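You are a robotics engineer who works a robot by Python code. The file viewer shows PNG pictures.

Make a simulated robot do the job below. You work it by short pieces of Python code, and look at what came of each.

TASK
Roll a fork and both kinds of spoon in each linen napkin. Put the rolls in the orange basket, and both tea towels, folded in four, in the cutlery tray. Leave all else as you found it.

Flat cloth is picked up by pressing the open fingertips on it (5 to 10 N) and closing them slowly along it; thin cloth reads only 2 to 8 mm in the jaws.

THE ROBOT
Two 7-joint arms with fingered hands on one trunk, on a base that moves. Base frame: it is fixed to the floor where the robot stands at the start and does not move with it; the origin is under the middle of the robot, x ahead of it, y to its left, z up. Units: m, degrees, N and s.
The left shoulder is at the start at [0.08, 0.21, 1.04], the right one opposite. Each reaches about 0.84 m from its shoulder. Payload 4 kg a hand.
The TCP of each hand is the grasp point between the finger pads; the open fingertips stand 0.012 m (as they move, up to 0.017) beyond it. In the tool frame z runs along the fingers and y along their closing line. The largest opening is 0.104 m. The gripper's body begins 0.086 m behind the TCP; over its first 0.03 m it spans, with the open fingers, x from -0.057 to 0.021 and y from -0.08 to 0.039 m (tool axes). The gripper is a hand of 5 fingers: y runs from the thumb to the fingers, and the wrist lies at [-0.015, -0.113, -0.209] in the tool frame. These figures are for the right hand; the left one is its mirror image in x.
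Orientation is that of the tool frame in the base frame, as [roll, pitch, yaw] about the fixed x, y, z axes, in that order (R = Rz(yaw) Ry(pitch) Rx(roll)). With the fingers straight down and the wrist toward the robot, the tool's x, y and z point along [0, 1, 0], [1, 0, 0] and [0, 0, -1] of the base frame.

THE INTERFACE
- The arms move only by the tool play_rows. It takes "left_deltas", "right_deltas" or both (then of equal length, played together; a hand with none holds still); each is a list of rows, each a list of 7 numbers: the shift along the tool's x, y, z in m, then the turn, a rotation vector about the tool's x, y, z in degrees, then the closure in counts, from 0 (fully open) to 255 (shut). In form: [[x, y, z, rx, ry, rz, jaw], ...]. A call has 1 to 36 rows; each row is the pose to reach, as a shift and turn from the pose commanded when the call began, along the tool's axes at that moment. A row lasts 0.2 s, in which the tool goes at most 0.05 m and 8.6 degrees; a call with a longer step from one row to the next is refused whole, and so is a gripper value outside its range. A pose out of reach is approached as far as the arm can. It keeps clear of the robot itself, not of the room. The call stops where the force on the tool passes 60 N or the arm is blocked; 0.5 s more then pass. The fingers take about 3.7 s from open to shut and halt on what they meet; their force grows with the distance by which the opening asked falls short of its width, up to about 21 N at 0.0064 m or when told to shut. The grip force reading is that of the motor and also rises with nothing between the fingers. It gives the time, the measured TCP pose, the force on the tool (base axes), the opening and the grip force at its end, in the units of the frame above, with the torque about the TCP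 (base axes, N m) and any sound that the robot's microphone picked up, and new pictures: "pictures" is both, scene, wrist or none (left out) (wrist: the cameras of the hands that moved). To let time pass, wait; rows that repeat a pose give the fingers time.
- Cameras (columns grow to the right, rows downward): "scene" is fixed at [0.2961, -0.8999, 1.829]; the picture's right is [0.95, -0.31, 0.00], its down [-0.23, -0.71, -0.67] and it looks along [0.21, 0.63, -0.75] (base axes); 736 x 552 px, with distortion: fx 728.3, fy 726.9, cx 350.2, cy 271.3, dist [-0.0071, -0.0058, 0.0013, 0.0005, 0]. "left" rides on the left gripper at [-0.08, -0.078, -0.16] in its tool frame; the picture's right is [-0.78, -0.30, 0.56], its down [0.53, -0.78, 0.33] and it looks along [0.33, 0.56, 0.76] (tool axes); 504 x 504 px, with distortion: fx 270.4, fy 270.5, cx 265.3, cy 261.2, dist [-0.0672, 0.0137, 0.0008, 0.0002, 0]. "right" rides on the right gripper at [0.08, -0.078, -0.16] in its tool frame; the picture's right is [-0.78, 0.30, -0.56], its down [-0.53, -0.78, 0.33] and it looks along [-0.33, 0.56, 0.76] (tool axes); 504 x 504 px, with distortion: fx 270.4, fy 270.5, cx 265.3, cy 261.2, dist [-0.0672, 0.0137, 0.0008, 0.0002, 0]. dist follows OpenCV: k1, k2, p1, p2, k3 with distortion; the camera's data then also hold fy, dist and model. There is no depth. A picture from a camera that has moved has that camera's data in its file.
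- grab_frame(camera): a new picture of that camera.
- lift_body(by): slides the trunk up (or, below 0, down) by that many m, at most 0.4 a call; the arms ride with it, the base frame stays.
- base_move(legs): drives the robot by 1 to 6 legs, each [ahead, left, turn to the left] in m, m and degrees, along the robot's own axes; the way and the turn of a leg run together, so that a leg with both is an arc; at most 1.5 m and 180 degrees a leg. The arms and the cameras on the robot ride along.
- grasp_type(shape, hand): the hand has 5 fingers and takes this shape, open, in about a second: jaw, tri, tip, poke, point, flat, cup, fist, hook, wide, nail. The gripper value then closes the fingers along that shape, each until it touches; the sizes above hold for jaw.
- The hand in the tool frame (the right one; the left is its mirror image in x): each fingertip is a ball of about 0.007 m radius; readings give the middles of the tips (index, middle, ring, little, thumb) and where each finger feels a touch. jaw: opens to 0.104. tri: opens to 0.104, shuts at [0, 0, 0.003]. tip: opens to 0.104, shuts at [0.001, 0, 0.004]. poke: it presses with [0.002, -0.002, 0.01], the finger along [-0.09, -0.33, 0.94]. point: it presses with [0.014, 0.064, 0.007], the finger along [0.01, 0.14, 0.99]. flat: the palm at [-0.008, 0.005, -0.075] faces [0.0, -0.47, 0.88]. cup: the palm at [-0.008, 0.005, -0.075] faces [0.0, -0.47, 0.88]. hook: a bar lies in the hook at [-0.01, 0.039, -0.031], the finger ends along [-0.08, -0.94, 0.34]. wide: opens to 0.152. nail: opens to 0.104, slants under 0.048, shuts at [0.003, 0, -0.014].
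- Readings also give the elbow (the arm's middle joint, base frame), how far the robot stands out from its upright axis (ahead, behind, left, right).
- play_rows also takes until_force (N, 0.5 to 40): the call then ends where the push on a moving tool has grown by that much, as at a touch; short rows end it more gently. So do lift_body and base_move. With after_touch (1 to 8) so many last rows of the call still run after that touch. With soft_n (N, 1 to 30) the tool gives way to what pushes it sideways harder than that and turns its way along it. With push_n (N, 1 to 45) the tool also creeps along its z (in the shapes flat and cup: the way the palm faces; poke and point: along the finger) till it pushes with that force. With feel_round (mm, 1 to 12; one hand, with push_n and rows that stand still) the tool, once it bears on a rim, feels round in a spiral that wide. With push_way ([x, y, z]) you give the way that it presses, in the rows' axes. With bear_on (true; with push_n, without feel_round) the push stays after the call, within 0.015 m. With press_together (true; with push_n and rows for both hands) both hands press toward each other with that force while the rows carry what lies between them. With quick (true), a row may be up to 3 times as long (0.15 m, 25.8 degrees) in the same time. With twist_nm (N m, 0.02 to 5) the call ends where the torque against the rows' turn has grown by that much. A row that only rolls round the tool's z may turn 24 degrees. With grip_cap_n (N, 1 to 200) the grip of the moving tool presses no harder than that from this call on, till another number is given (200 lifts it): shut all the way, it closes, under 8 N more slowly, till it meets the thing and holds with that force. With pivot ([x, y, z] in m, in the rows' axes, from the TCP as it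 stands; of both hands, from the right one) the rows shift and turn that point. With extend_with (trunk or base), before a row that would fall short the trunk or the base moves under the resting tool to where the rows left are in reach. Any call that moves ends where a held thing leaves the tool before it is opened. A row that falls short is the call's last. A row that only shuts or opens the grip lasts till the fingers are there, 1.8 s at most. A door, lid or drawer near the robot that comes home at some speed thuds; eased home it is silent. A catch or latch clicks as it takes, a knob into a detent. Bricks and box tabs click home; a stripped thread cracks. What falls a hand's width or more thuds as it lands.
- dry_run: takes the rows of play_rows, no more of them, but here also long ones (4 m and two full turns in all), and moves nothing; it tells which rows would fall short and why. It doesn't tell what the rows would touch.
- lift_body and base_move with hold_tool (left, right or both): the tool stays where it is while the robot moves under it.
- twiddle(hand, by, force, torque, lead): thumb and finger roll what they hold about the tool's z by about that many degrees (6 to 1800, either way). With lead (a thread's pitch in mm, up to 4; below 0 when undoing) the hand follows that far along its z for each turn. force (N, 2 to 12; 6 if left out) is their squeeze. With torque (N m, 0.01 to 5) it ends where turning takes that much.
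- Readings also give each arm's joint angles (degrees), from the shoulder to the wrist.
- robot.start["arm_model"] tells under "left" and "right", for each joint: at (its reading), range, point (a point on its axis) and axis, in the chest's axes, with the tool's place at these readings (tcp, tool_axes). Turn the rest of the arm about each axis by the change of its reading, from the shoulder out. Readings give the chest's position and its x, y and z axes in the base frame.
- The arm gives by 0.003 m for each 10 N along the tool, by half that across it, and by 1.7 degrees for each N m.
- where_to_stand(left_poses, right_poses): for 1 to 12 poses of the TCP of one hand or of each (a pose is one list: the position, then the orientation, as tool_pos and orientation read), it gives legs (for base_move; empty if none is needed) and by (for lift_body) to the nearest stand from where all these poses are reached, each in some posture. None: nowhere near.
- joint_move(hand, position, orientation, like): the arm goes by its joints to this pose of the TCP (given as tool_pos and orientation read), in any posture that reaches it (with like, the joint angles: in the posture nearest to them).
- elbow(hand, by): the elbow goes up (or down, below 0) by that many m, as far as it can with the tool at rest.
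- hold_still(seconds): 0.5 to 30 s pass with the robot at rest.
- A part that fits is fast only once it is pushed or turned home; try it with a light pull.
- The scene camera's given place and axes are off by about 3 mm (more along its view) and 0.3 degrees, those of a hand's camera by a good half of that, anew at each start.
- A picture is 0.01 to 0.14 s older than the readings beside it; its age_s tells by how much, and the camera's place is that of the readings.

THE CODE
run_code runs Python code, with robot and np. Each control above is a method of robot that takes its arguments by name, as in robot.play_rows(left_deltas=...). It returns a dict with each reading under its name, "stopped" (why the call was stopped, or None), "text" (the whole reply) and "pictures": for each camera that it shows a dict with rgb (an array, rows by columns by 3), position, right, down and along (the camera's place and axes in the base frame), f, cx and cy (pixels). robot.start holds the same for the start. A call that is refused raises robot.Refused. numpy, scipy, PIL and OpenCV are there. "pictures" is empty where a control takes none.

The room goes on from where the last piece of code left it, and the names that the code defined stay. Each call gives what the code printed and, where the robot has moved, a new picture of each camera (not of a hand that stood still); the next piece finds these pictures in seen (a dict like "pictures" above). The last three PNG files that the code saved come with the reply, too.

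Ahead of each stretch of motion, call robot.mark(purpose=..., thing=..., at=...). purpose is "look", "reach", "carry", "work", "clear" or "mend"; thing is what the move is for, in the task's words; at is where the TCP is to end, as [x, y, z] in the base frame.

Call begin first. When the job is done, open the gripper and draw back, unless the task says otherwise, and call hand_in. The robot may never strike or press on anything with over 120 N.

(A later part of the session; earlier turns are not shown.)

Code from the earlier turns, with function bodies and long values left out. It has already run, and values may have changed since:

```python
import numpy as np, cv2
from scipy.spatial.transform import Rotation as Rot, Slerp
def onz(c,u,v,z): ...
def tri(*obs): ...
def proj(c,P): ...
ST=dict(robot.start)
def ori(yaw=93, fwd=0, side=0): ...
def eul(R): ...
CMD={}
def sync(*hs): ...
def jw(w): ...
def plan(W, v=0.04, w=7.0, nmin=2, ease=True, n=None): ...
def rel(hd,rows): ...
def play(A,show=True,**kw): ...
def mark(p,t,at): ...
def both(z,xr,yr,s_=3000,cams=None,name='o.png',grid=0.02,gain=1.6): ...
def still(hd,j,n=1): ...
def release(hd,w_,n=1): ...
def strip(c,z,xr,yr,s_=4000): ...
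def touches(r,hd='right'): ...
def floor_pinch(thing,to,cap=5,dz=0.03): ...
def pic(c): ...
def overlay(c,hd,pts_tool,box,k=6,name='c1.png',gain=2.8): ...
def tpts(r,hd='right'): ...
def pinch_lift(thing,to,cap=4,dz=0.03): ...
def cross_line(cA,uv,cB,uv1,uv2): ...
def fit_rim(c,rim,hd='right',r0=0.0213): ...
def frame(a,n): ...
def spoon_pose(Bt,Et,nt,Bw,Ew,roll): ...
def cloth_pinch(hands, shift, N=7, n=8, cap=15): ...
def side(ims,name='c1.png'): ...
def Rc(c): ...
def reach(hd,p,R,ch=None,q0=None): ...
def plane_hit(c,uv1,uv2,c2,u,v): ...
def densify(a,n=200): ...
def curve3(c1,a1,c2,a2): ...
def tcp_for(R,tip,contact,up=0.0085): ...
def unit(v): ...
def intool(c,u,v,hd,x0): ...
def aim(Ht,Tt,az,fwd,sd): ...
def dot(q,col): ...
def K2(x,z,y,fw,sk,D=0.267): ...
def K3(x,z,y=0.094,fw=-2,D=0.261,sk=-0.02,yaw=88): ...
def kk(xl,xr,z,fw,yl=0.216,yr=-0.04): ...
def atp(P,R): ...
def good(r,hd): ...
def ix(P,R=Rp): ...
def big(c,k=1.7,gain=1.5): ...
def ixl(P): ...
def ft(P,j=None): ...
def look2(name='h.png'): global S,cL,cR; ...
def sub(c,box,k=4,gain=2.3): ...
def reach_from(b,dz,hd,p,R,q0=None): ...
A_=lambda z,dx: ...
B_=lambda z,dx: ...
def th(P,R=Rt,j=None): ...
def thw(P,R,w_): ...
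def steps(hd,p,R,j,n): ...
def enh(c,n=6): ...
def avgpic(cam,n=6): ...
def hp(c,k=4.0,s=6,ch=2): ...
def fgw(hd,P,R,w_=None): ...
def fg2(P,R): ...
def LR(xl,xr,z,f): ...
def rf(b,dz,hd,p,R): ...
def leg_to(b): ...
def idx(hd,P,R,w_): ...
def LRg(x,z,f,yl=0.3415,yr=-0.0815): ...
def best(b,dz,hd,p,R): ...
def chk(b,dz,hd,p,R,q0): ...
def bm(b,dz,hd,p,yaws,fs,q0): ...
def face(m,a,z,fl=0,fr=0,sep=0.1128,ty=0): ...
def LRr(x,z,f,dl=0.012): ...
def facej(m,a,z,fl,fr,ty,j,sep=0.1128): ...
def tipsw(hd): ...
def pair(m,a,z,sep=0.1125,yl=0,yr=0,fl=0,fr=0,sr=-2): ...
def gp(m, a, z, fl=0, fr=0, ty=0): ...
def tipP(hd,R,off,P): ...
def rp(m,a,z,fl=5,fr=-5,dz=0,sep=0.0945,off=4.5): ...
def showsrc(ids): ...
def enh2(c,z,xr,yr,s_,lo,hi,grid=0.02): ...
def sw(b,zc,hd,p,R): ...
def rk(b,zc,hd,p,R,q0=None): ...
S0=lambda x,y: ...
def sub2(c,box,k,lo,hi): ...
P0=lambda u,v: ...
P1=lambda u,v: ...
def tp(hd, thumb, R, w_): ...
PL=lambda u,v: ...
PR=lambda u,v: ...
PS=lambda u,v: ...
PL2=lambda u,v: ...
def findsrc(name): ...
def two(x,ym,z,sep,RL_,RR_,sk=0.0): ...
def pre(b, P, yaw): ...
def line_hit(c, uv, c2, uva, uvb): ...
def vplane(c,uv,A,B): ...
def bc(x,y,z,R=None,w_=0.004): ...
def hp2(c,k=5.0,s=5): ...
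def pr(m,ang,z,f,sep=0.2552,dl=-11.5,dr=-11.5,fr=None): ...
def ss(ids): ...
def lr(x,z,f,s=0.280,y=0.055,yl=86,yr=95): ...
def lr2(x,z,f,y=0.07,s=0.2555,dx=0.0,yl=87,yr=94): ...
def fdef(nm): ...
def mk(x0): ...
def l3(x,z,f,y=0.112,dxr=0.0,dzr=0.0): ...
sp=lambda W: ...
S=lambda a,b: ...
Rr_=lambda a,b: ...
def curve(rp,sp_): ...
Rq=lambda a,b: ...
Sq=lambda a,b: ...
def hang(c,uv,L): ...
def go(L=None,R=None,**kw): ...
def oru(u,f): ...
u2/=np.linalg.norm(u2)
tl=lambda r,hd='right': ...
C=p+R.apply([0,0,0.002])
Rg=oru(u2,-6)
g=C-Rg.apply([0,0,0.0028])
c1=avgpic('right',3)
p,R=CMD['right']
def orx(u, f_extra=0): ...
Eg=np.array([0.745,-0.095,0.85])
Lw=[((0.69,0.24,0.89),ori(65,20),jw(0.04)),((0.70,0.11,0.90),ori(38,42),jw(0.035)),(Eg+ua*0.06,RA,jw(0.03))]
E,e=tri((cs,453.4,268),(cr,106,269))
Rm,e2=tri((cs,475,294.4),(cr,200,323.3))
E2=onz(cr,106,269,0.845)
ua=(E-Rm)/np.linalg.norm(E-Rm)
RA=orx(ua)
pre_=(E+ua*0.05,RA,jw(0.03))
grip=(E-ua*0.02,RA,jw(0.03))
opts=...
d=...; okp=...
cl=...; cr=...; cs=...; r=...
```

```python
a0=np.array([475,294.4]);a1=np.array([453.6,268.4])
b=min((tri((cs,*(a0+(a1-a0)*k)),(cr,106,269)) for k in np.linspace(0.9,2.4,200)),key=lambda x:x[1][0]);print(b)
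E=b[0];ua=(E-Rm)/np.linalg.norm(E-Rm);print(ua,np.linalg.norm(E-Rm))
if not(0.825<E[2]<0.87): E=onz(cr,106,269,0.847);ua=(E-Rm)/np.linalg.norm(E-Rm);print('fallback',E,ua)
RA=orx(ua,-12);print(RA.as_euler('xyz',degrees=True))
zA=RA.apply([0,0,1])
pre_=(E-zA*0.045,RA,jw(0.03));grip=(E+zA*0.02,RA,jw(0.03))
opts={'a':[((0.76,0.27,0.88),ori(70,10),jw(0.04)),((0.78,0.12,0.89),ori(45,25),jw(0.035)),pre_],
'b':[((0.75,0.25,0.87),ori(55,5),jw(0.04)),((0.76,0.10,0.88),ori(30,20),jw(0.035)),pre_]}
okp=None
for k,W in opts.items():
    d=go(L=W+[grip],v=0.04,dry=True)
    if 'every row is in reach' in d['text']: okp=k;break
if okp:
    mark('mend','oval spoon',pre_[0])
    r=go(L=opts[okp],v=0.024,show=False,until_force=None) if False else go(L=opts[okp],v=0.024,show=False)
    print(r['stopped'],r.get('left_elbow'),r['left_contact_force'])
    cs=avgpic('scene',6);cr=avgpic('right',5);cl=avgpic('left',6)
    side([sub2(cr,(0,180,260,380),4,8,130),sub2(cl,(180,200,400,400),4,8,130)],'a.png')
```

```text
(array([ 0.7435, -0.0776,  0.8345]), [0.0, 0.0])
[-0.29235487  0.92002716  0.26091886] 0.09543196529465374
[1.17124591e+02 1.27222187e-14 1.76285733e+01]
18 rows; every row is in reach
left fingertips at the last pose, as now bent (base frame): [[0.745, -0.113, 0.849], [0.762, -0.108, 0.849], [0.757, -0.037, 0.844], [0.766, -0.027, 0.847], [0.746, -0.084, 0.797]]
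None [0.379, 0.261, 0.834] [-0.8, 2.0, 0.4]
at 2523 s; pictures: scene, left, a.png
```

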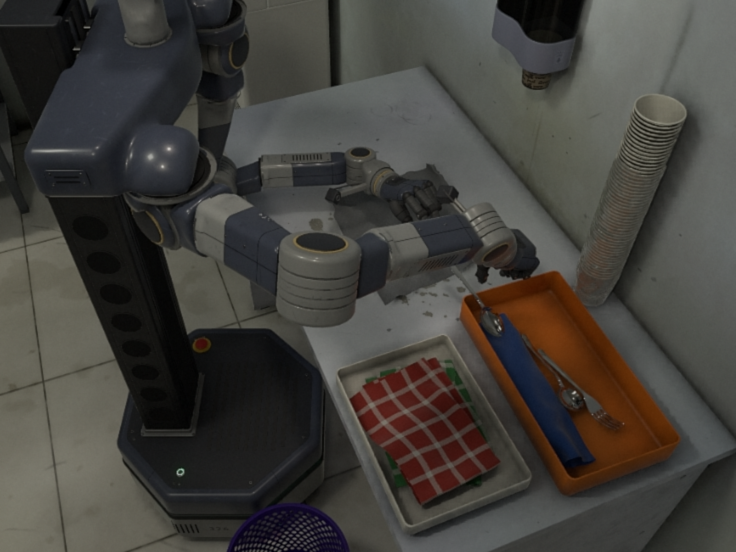

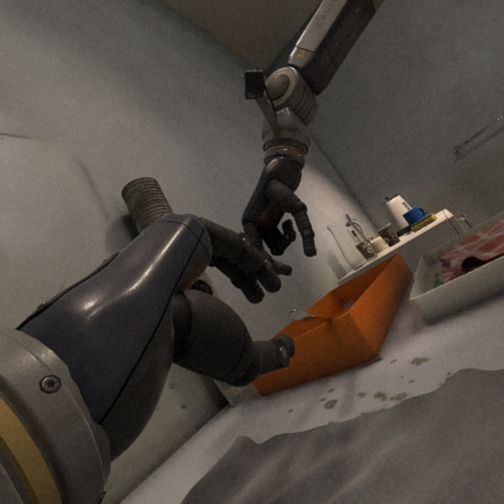

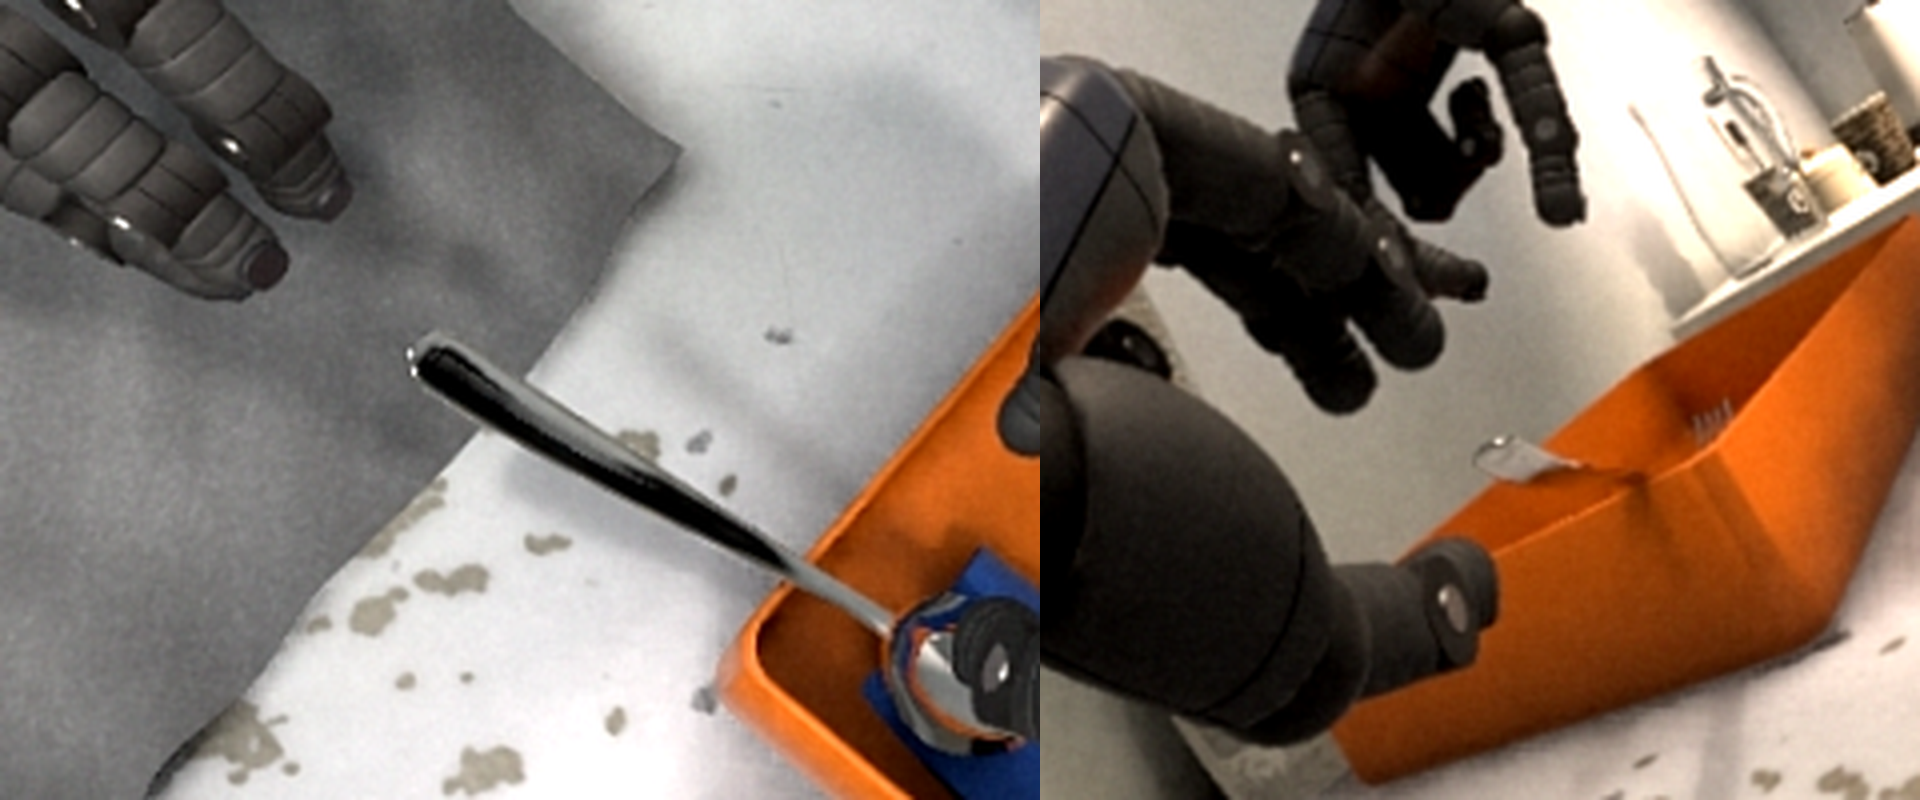

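```python
sync('left')
E,e=tri((cl,292.3,311.8),(cr,105,269.3));Rm2,e2=tri((cl,330,319.5),(cr,200,323.3));print(E,e,Rm2,e2)
b=min((tri((cl,308,316.5),(cr,105+95*k,269.3+54*k+2.0)) for k in np.linspace(0.1,0.9,100)),key=lambda x:x[1][0]);print(b)
ub=(E-b[0])/np.linalg.norm(E-b[0]);print(ub)
ua=(E-Rm2)/np.linalg.norm(E-Rm2);print(ua)
ok=e[0]<0.002 and 0.822<E[2]<0.86 and 0.15<ua[2]<0.55
if ok:
    RA=orx(ua,-10);zA=RA.apply([0,0,1])
    P=E-ua*0.024+[0,0,-0.001];g=P-RA.apply([0,0,0.003])
    W=[(g+ua*0.045,RA,jw(0.028)),(g+ua*0.02,RA,jw(0.022)),(g,RA,jw(0.02))]
    d=go(L=W,v=0.02,dry=True)
    if 'every row is in reach' in d['text']:
        mark('mend','oval spoon',g)
        r=go(L=W,v=0.01,show=False,hold=1)
        c1=avgpic('right',3)
        r=play({'left':[(g,RA,j) for j in (222,236,255,255,255)]},grip_cap_n=12,show=False)
        print(r['stopped'],r['left_fingertips'],tl(r,'left'))
        if touches(r,'left')>=2:
            mark('carry','oval spoon',[0.707,0.165,0.78])
            r=play({'left':[(g+[-0.0005*i,0.0015*i,0.005*i],RA,255) for i in range(1,7)]},show=False)
            print(r['stopped'],r['left_fingertips'],tl(r,'left'))
        cr=avgpic('right',4);cl=avgpic('left',4)
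        side([sub2(c1,(30,180,260,380),3,8,130),sub2(cr,(30,180,260,380),3,8,130),sub2(cl,(220,220,400,400),3,8,130)],'a.png')
```

```text
[ 0.743  -0.0791  0.8435] [0.0028, 0.0028] [ 0.7713 -0.1651  0.809 ] [0.0011, 0.0011]
(array([ 0.7451, -0.0933,  0.833 ]), [0.0, 0.0])
[-0.11807819  0.7984335   0.59039097]
[-0.29209208  0.88762966  0.35608399]
at 2523 s; pictures: none, as the robot has not moved
```

```python
tw=np.array(tipsw('left'));pj=proj(cr,tw);print(pj.round(1))
obs=np.array([[63.5,246.0],[79.5,229.5]]);corr=np.mean([onz(cr,*obs[i],tw[i][2])-tw[i] for i in range(2)],0);print(corr.round(4))
E=onz(cr,105,269.3,0.841);M=onz(cr,128,281.5,0.831);print(E,M)
ua=(E-Rm2)/np.linalg.norm(E-Rm2);RA=orx(ua,-8);xA=RA.apply([1,0,0])
lat=float(np.clip(corr@xA,-0.003,0.003));print(lat)
P=M+ua*((E-M)@ua-0.024);g=P-RA.apply([0,0,0.003])-xA*lat*0.7;print(P,g)
W=[(g+ua*0.045,RA,jw(0.028)),(g+ua*0.02,RA,jw(0.024)),(g,RA,jw(0.022))]
d=go(L=W,v=0.02,dry=True)
if 'every row is in reach' in d['text']:
    mark('mend','oval spoon',g)
    r=go(L=W,v=0.01,show=False,hold=1)
    c1=avgpic('right',3)
    r=play({'left':[(g,RA,j) for j in (218,234,250,255,255)]},grip_cap_n=12,show=False)
    print(r['stopped'],r['left_fingertips'],tl(r,'left'))
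    if touches(r,'left')>=2:
        mark('carry','oval spoon',[0.707,0.165,0.78])
        r=play({'left':[(g+[-0.0005*i,0.0015*i,0.005*i],RA,255) for i in range(1,7)]},show=False)
        print(r['stopped'],r['left_fingertips'],tl(r,'left'))
    cr=avgpic('right',4);cl=avgpic('left',4)
    side([sub2(c1,(30,180,260,380),3,8,130),sub2(cr,(30,180,260,380),3,8,130),sub2(cl,(220,220,400,400),3,8,130)],'a.png')
```

```text
[[ 58.1 240.4]
 [ 74.3 221.9]
 [ 50.9 242.9]]
[-0.0007 -0.0063  0.    ]
[ 0.74110258 -0.0800856   0.841     ] [ 0.74867679 -0.09679708  0.831     ]
-0.0027726214860479834
[ 0.7497576  -0.09983986  0.82985468] [ 0.75069604 -0.09668336  0.83124128]
6 rows; every row is in reach
left fingertips at the last pose, as now bent (base frame): [[0.747, -0.113, 0.85], [0.764, -0.107, 0.85], [0.757, -0.039, 0.851], [0.766, -0.029, 0.853], [0.749, -0.089, 0.81]]
None [[-0.0082, 0.0084, 0.0041], [0.0084, 0.0051, 0.0019], [0.0246, -0.0064, -0.0642], [0.0361, -0.0066, -0.0688], [-0.0002, -0.0024, 0.0008]] ['left_touch: [[-0.0047, 0.004, 0.0046], -, -, -, [0.0001, 0.0025, 0.001]]']
None [[-0.0082, 0.0084, 0.0041], [0.0084, 0.0051, 0.0019], [0.0255, -0.0043, -0.0658], [0.0377, -0.0057, -0.0715], [0.0001, -0.0026, 0.0011]] ['left_touch: [[-0.0051, 0.0047, 0.0033], -, -, -, -]']
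at 2532 s; pictures: scene, left, a.png
```

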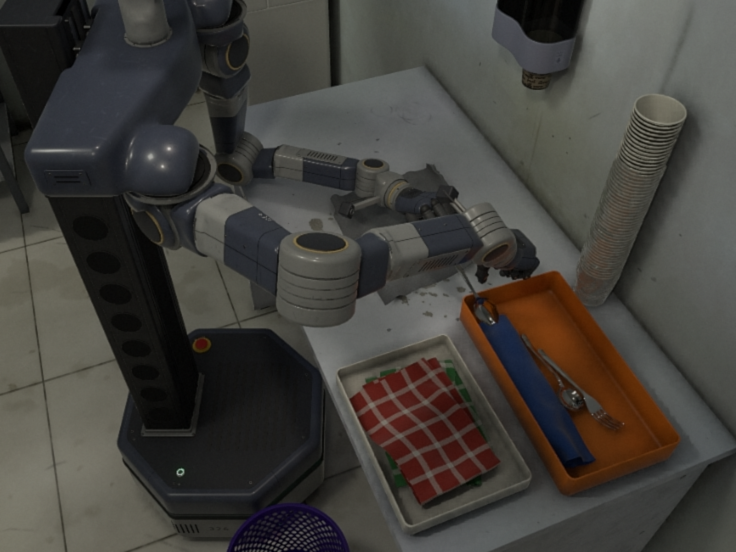

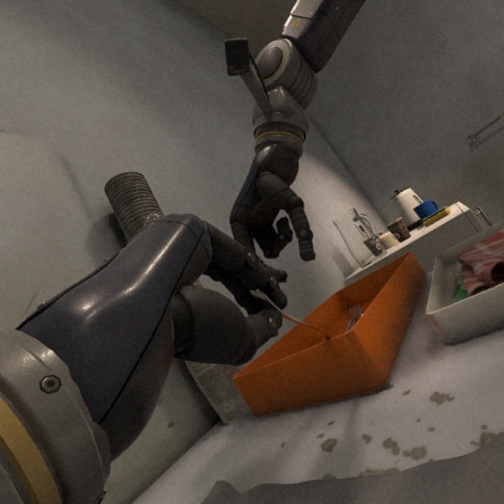

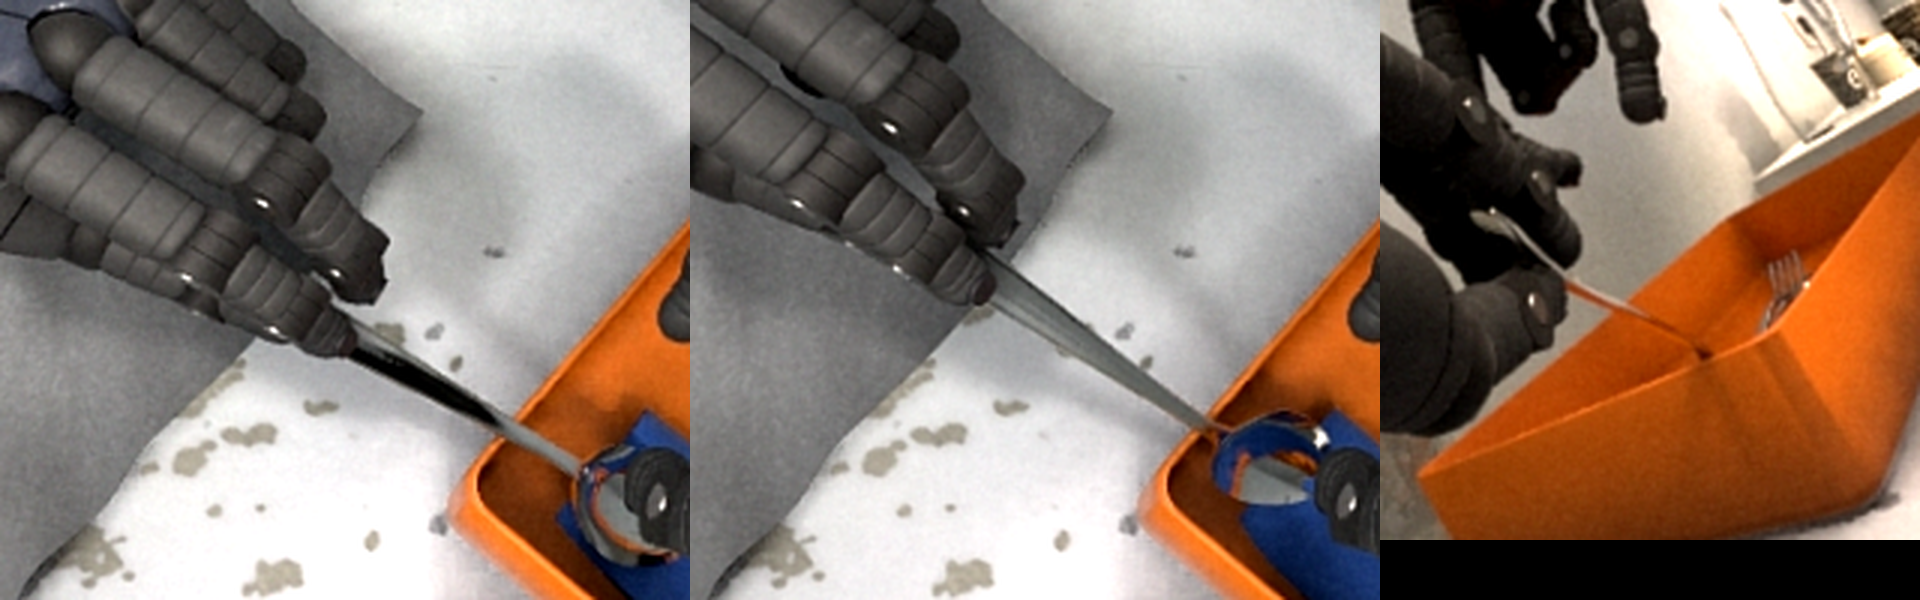

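```python
p,R=CMD['left']
R2=R*Rot.from_euler('x',-6,degrees=True)
r=go(L=[(p+[0,-0.002,0.03],R,255),(p+[0,-0.002,0.07],R2,255)],v=0.008,show=False,grip_cap_n=16)
print(r['stopped'],r['left_fingertips'],tl(r,'left'))
cr=avgpic('right',3);cl=avgpic('left',3);cs=avgpic('scene',3)
side([sub2(cr,(0,130,300,400),3,8,130),sub2(cl,(220,220,420,420),4,8,130)],'a.png')
```

```text
None [[-0.0082, 0.0084, 0.0041], [0.0077, 0.0041, 0.0019], [0.0255, -0.0043, -0.0658], [0.0377, -0.0057, -0.0715], [0.0001, -0.0026, 0.0011]] ['left_touch: [[-0.005, 0.0037, 0.0032], -, -, -, [0.0005, 0.0018, 0.0024]]']
at 2534 s; pictures: scene, left, a.png
```

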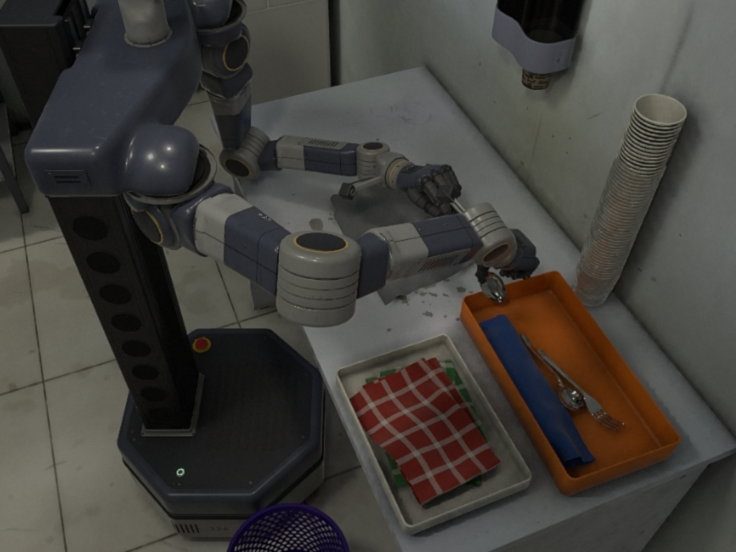

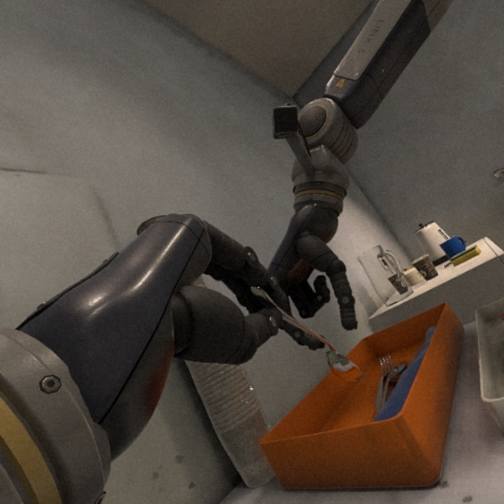

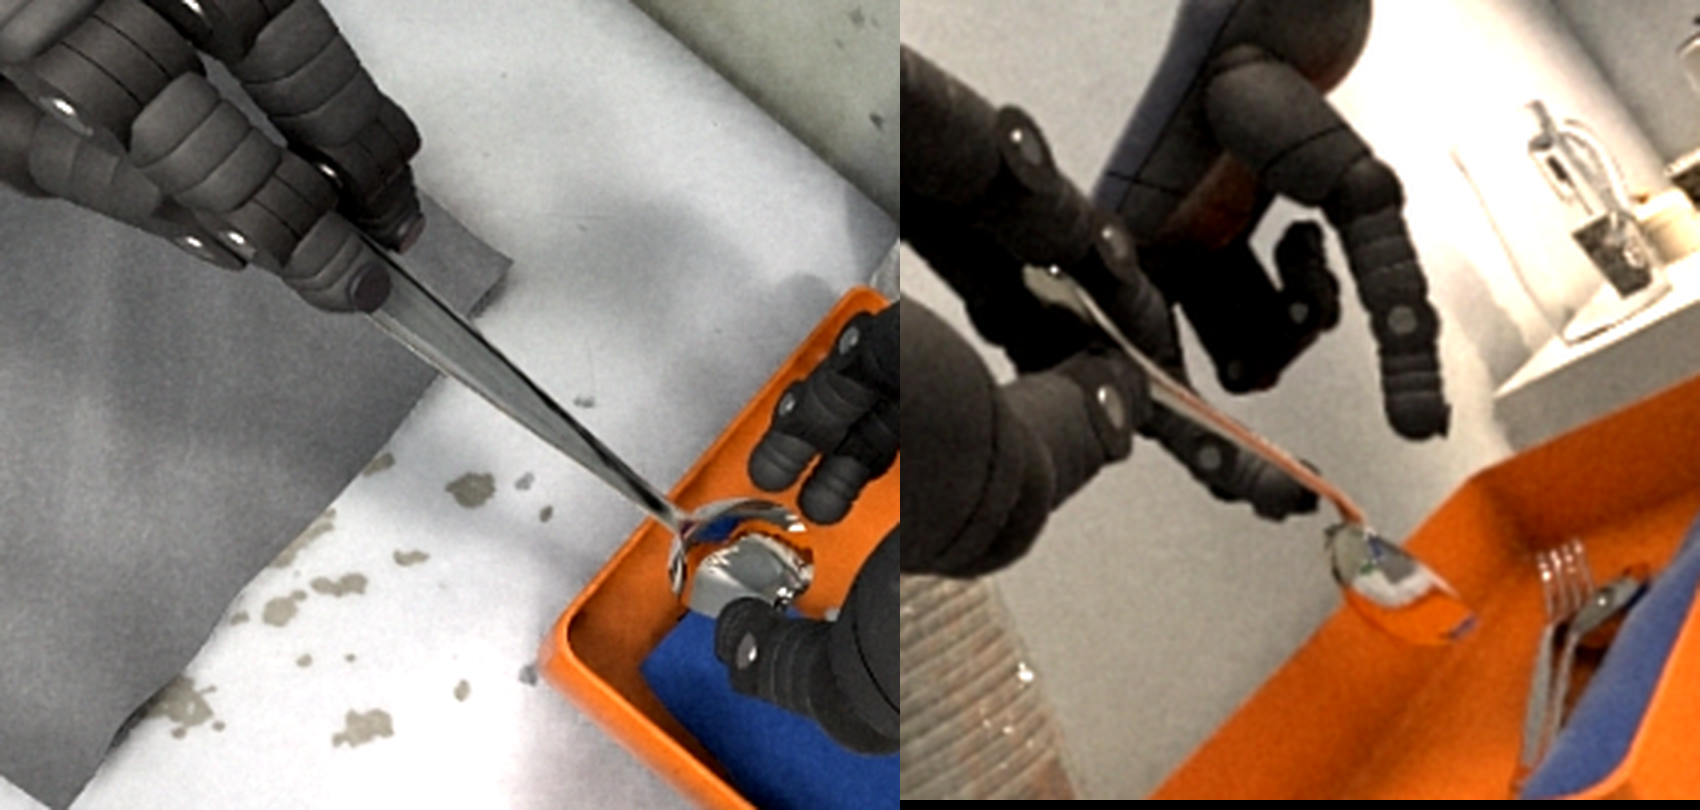

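```python
sync('left');p,R=CMD['left']
J,e=tri((cl,335.5,353),(cr,228.3,306));q0=p+R.apply([-0.003,0.003,0.003]);ax=(J-q0)/np.linalg.norm(J-q0);print(J,e,ax,np.linalg.norm(J-q0))
axl=R.inv().apply(ax);print(axl)
def RH(down,head=96):
    # tool pointing `down` degrees below level, spoon heading along the line
    best=None
    for yaw in np.arange(-20,45,0.5):
        Rr=ori(yaw,90-down);a=Rr.apply(axl);er=abs(np.degrees(np.arctan2(-a[1],-a[0]))-head)
        if best is None or er<best[0]:best=(er,Rr,yaw,a)
    return best
_,R1,y1,a1=RH(36);_,R2,y2,a2=RH(45);print(y1,a1,y2,a2)
dl=np.array([np.cos(np.radians(96)),np.sin(np.radians(96)),0])
B=np.array([0.708,0.09,0.757])-dl*0.078   # bowl contact
Ls=np.linalg.norm(J-q0)+0.047
sl=np.degrees(np.arcsin(-a1[2]))+4;print(sl,Ls)
def hp(s,Rr,dz=0): return (B+dl*Ls*np.cos(np.radians(s))+[0,0,Ls*np.sin(np.radians(s))+dz]-Rr.apply([-0.003,0.003,0.003]),Rr,255)
W1=[(p+[-0.005,0.03,0.02],R,255),((0.725,0.04,0.945),R1,255),hp(sl,R1,0.035),hp(sl,R1,0.008)]
Rm_=ori((y1+y2)/2,90-40)
W2=[hp(sl-8,R1),hp(sl*0.55,Rm_),hp(11,R2)]
print([w[0].round(3) for w in W1+W2])
d=go(L=W1+W2,v=0.03,dry=True)
if e[0]<0.004 and 30<sl<62 and 'every row is in reach' in d['text']:
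    mark('carry','oval spoon',W2[-1][0])
    r=go(L=W1,v=0.014,w=4,show=False);print(r['stopped'],r['left_elbow'])
    if not r['stopped']:
        r=go(L=W2,v=0.008,w=3,show=False);print(r['stopped'],r['left_elbow'],r['left_contact_force'],tl(r,'left'))
    cl=avgpic('left',3);cs=avgpic('scene',3);cr=avgpic('right',3)
    side([sub2(cs,(300,130,500,330),4,15,170),sub2(cl,(220,200,440,420),4,8,130)],'a.png')
```

```text
[ 0.7783 -0.1726  0.8722] [0.0013, 0.0013] [ 0.30144887 -0.75339732 -0.58439803] 0.10490336563081931
[ 0.03125384 -0.24993079  0.96775916]
3.0 [ 0.06449814 -0.63352063 -0.77103282] 2.5 [ 0.05336448 -0.50573494 -0.86103682]
54.446725775872686 0.1519033656308193
Traceback (most recent call last):
  File "code881", line 20, in <module>
    print([w[0].round(3) for w in W1+W2])
           ^^^^^^^^^^
AttributeError: 'tuple' object has no attribute 'round'. Did you mean: 'count'?
at 2534 s; pictures: none, as the robot has not moved
```

```python
sl=np.degrees(np.arcsin(-a1[2]))+1
W1=[(p+[-0.005,0.03,0.02],R,255),(np.array([0.725,0.04,0.945]),R1,255),hp(sl,R1,0.035),hp(sl,R1,0.008)]
W2=[hp(sl-8,R1),hp(sl*0.55,Rm_),hp(11,R2)]
print([np.round(w[0],3) for w in W1+W2])
d=go(L=W1+W2,v=0.03,dry=True)
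if 'every row is in reach' in d['text']:
    mark('carry','oval spoon',W2[-1][0])
    r=go(L=W1,v=0.014,w=4,show=False);print(r['stopped'],r['left_elbow'])
    if not r['stopped']:
        r=go(L=W2,v=0.008,w=3,show=False);print(r['stopped'],r['left_elbow'],r['left_contact_force'],tl(r,'left'))
    cl=avgpic('left',3);cs=avgpic('scene',3);cr=avgpic('right',3)
    side([sub2(cs,(300,130,500,330),4,15,170),sub2(cl,(220,200,440,420),4,8,130)],'a.png')
```

```text
[array([ 0.743, -0.059,  0.952]), array([0.725, 0.04 , 0.945]), array([0.709, 0.111, 0.91 ]), array([0.709, 0.111, 0.883]), array([0.707, 0.126, 0.861]), array([0.705, 0.15 , 0.829]), array([0.703, 0.165, 0.786])]
14 rows; every row is in reach
left fingertips at the last pose, as now bent (base frame): [[0.696, 0.156, 0.789], [0.711, 0.161, 0.787], [0.726, 0.216, 0.83], [0.738, 0.22, 0.833], [0.703, 0.166, 0.784]]
None [0.423, 0.4191, 0.861]
None [0.41, 0.446, 0.877] [-0.8, 1.0, -1.7] ['left_touch: [[-0.005, 0.0049, 0.004], -, -, -, -]']
at 2543 s; pictures: scene, left, a.png
```

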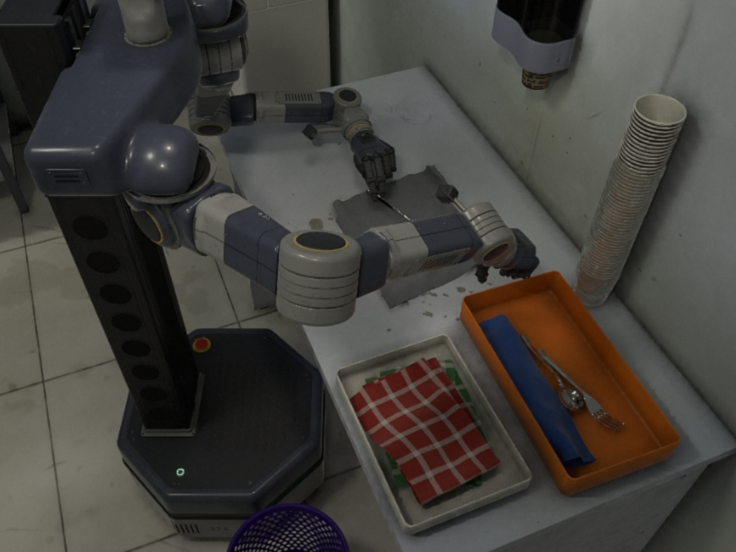

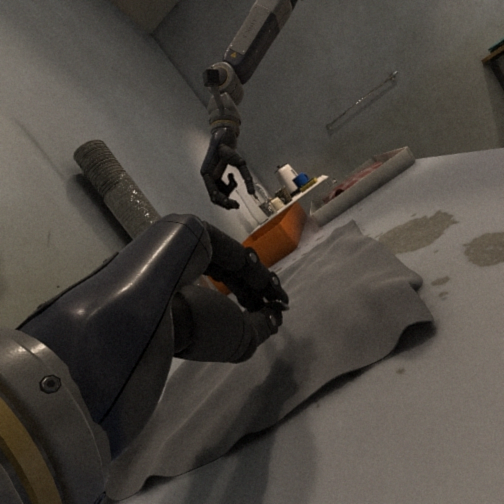

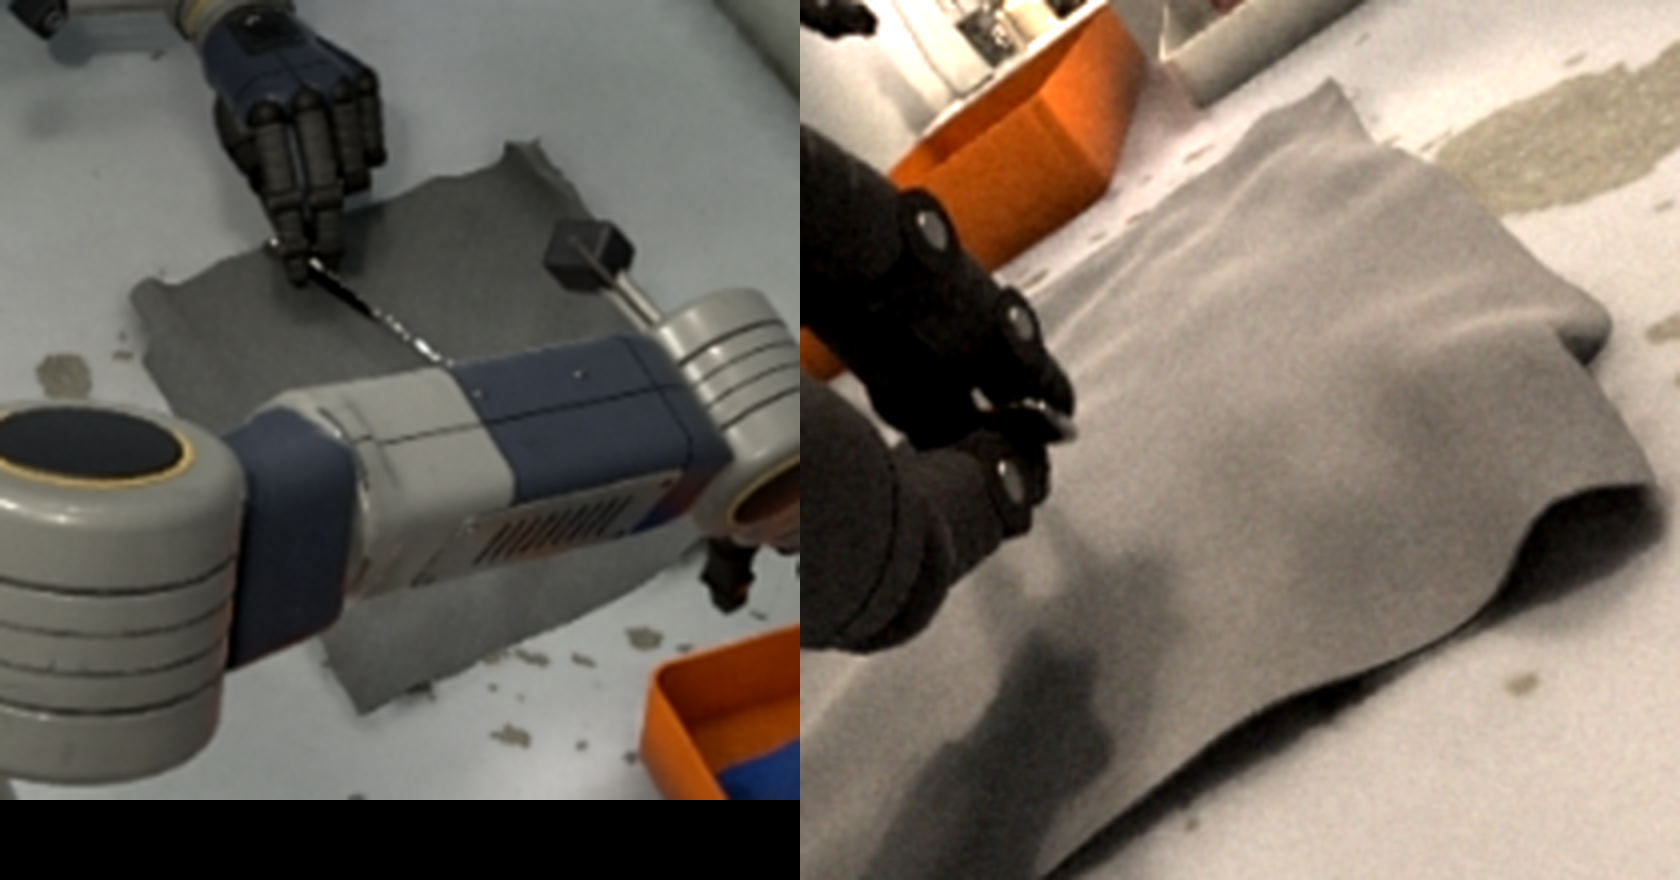

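```python
cr=avgpic('right',6)
side([enh2(cr,0.758,(0.58,0.90),(-0.12,0.28),2600,15,150),big(cr,1.7,1.6)],'a.png')
print([onz(cs,*uv,z).round(3) for uv,z in [((379,196),0.785),((412,221),0.768),((390.5,308.3),0.752)]])
```

```text
[array([0.705, 0.163, 0.785]), array([0.751, 0.087, 0.768]), array([ 0.633, -0.105,  0.752])]
at 2543 s; pictures: a.png
```

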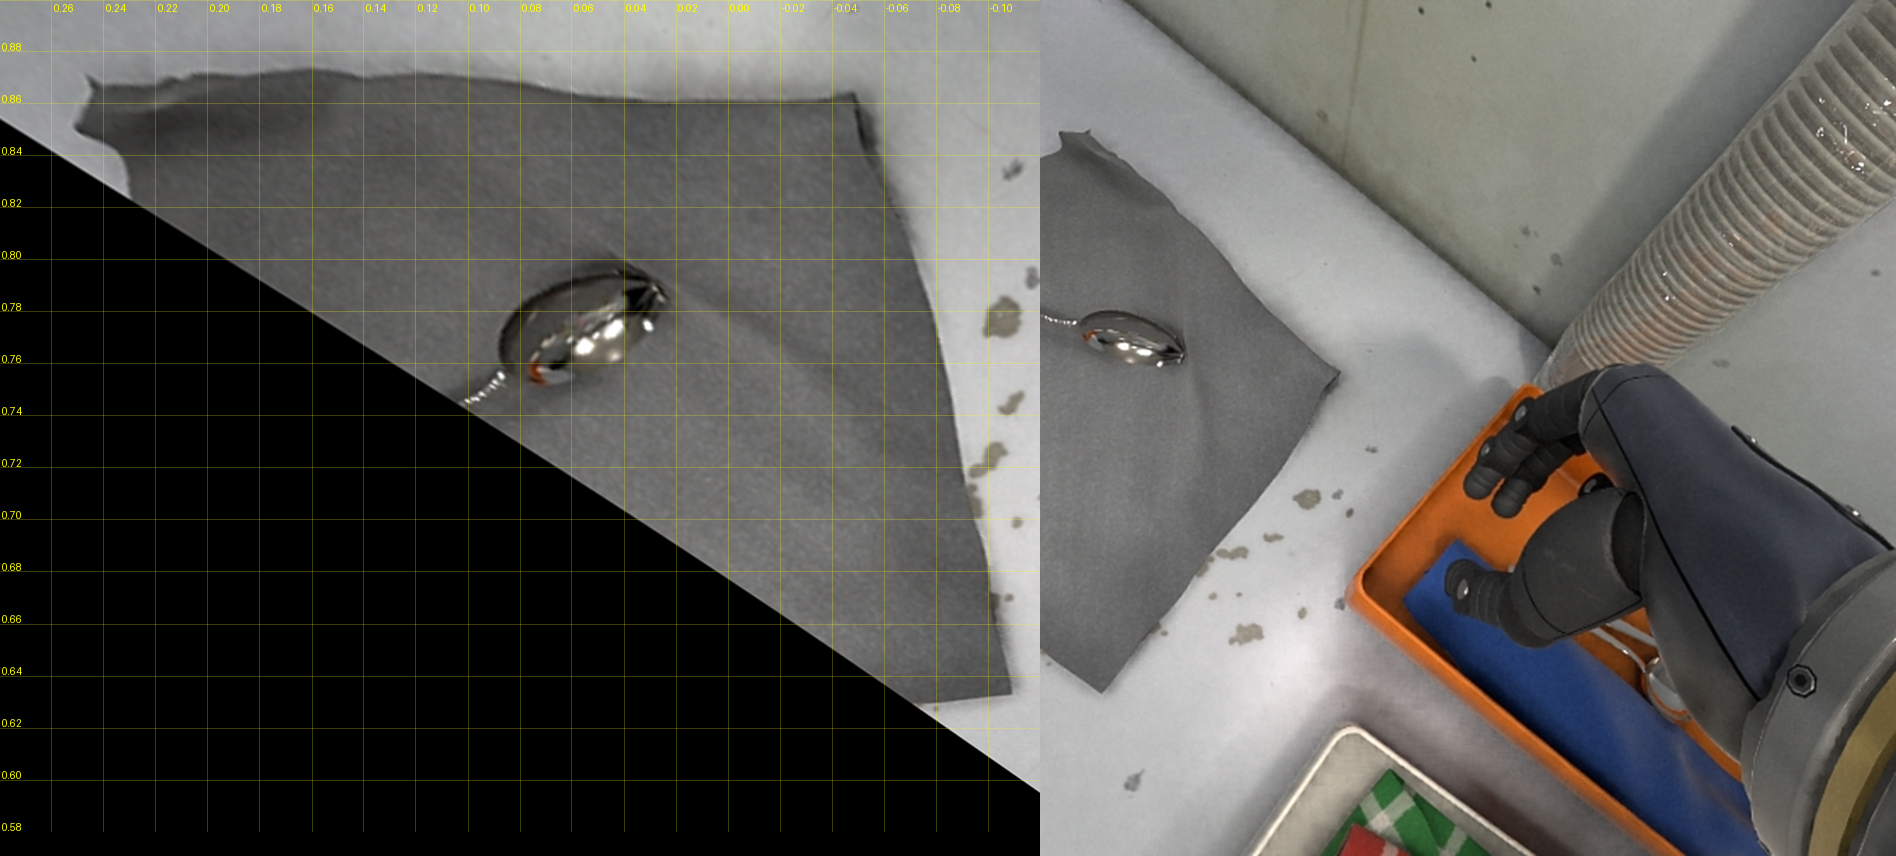

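```python
sync('left');p,R=CMD['left']
Ls=0.163;OFF=np.array([-0.003,0.003,0.003])
def hq(T,head,s,yaw,down,dz=0):
    Rr=ori(yaw,90-down);d_=np.array([np.cos(np.radians(head)),np.sin(np.radians(head)),0])
    return (np.array(T)+d_*Ls*np.cos(np.radians(s))+[0,0,Ls*np.sin(np.radians(s))+dz]-Rr.apply(OFF),Rr,255)
T0=(0.787,0.025,0.755);T1=(0.720,-0.016,0.755)
W1=[hq(T0,120,27,11,41),hq(T0,118,45,21,37),hq(T0,114,51,21,36,0.015),hq((0.75,0.0,0.755),104,51,11,36,0.028),hq(T1,97,51,4,36,0.012)]
W2=[hq(T1,97,49,3,36),hq(T1,97,38,-4,38),hq(T1,97,25,-12,41),hq(T1,97,12,-21,45)]
d=go(L=W1+W2,v=0.03,dry=True)
if 'every row is in reach' in d['text']:
    mark('mend','oval spoon',W2[-1][0])
    r=go(L=W1,v=0.010,w=3,show=False);print(r['stopped'],tl(r,'left'))
    c1=avgpic('left',3);c2=avgpic('right',3)
    side([big(c1,1.5,1.6),enh2(c2,0.77,(0.58,0.90),(-0.12,0.28),2400,15,150)],'a.png')
```

```text
13 rows; every row is in reach
left fingertips at the last pose, as now bent (base frame): [[0.694, 0.141, 0.792], [0.711, 0.138, 0.79], [0.746, 0.182, 0.833], [0.759, 0.182, 0.836], [0.705, 0.145, 0.787]]
None ['left_touch: [[-0.0062, 0.0043, 0.0026], -, -, -, -]']
at 2547 s; pictures: scene, left, a.png
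```

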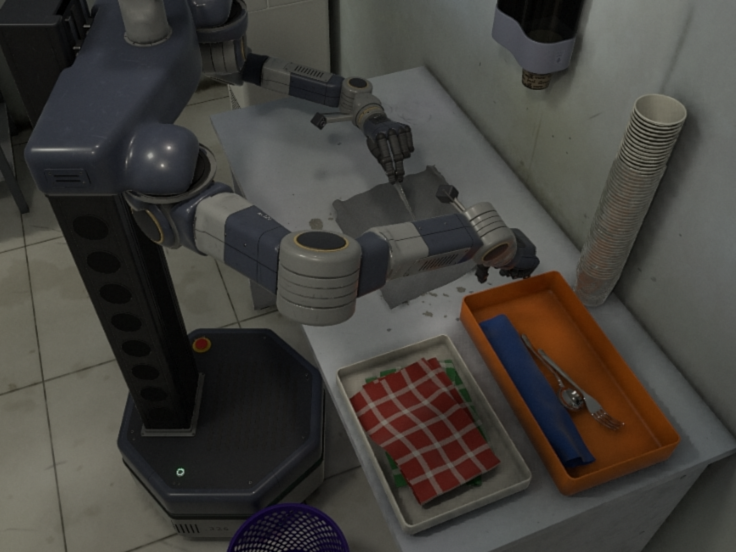

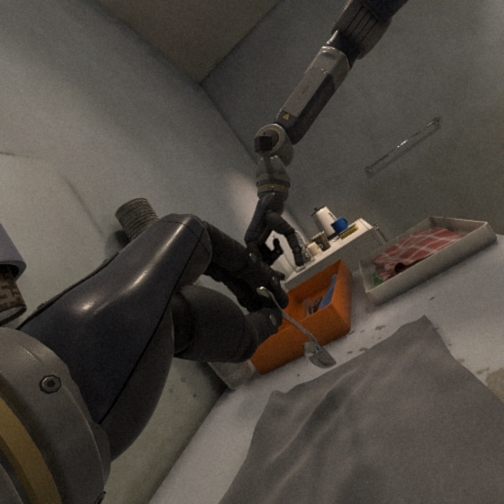

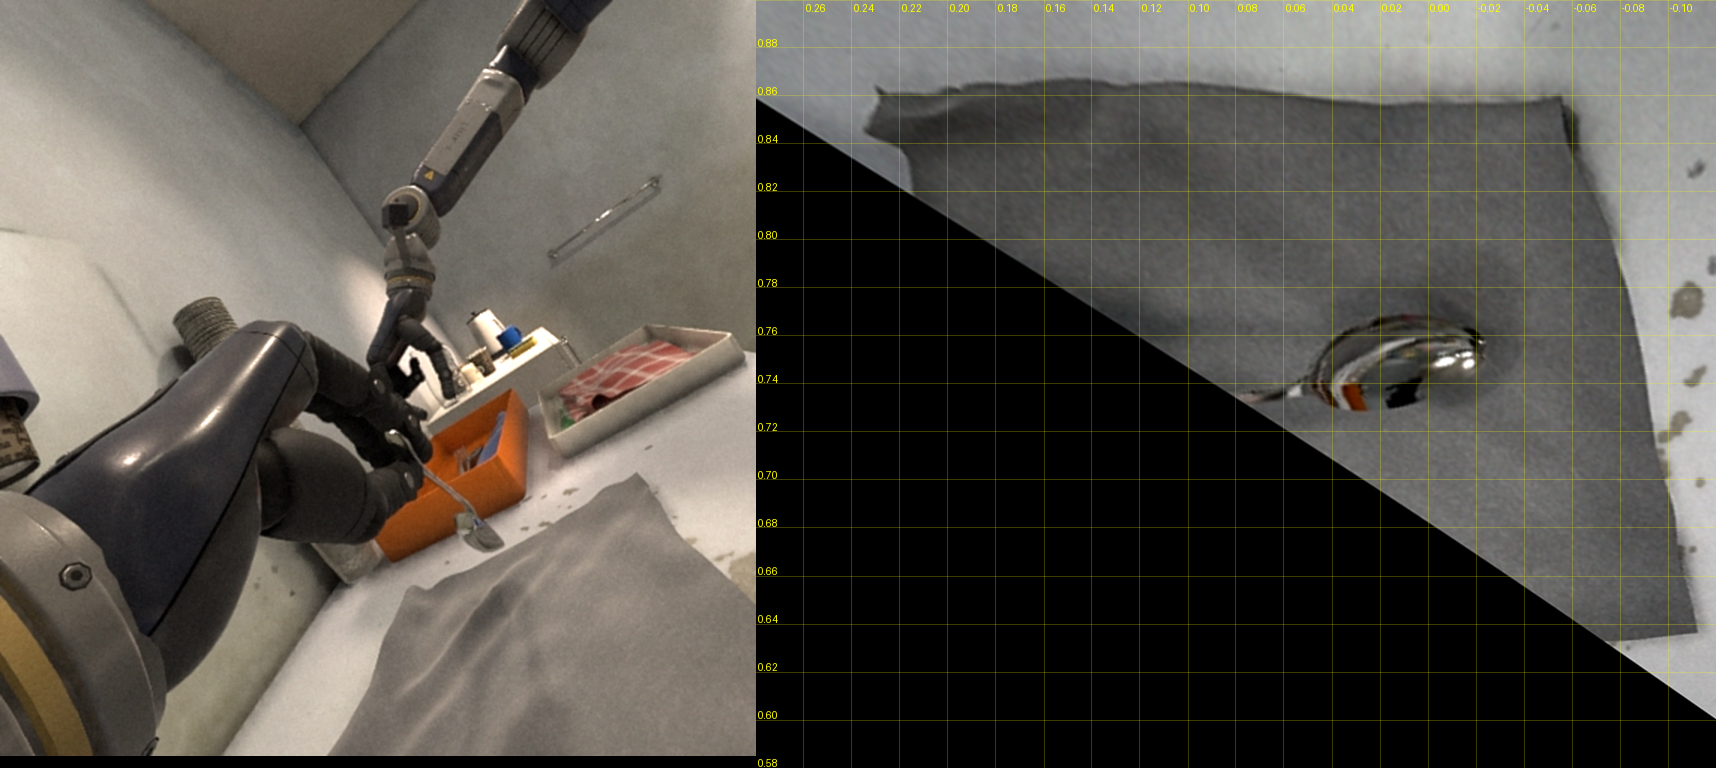

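```python
sync('left');p,R=CMD['left'];q0=p+R.apply(OFF)
Tt,e=tri((c1,331.3,365.3),(c2,*proj(c2,[0.757,-0.023,0.77])[0]));Jj,e2=tri((c1,313.3,341.3),(c2,*proj(c2,[0.737,0.048,0.77])[0]));print(Tt,e,Jj,e2)
v_=q0-Tt;Ls=float(np.linalg.norm(v_));h0=np.degrees(np.arctan2(v_[1],v_[0]));s0=np.degrees(np.arcsin(v_[2]/Ls));print(Ls,h0,s0)
y0=4-(h0-97)
ok=e[0]<0.004 and 0.15<Ls<0.175 and 25<s0<58 and 90<h0<120
if ok:
    T1=(0.722,-0.018,0.7545)
    W2=[hq(T1,97,s0,y0,36,0.014),hq(T1,97,s0-1,y0,36),hq(T1,97,(s0+13)/2,(y0-21)/2,40),hq(T1,97,12,-21,45)]
    d=go(L=W2,v=0.03,dry=True)
    if 'every row is in reach' in d['text']:
        mark('carry','oval spoon',W2[-1][0])
        r=go(L=W2,v=0.008,w=3,show=False);print(r['stopped'],tl(r,'left'))
        c3=avgpic('right',2)
        p,R=CMD['left'];mark('clear','oval spoon',[0.70,0.30,0.85])
        r=play({'left':[(p,R,jw(0.008)),(p+[0,0.003,0],R,jw(0.018)),(p+[0,0.012,0.001],R,jw(0.022)),(p+[0,0.026,0.003],R,jw(0.022)),(p+[0,0.04,0.012],R,jw(0.024))]},show=False)
        r=go(L=[(p+[0,0.07,0.04],ori(-5,38),jw(0.03)),((0.72,0.27,0.86),ori(35,20),jw(0.04)),((0.71,0.31,0.86),ori(78,3),jw(0.045))],v=0.025,show=False);print(r['stopped'],r['left_elbow'])
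        cr=avgpic('right',5);cl=avgpic('left',5)
        side([enh2(cl,0.757,(0.58,0.90),(-0.12,0.28),2300,15,150),enh2(cr,0.757,(0.58,0.90),(-0.12,0.28),2300,15,150)],'a.png')
```

```text
[ 0.7528 -0.0287  0.7798] [0.0023, 0.0023] [0.7321 0.0077 0.8283] [0.003, 0.003]
0.16770343511083685 111.43734207852822 42.75988354157574
8 rows; every row is in reach
left fingertips at the last pose, as now bent (base frame): [[0.695, 0.143, 0.792], [0.712, 0.14, 0.79], [0.747, 0.185, 0.833], [0.76, 0.184, 0.836], [0.705, 0.148, 0.788]]
None ['left_touch: [[-0.005, 0.0052, 0.0044], -, -, -, -]']
None [0.432, 0.576, 1.209]
at 2557 s; pictures: scene, left, a.png
```

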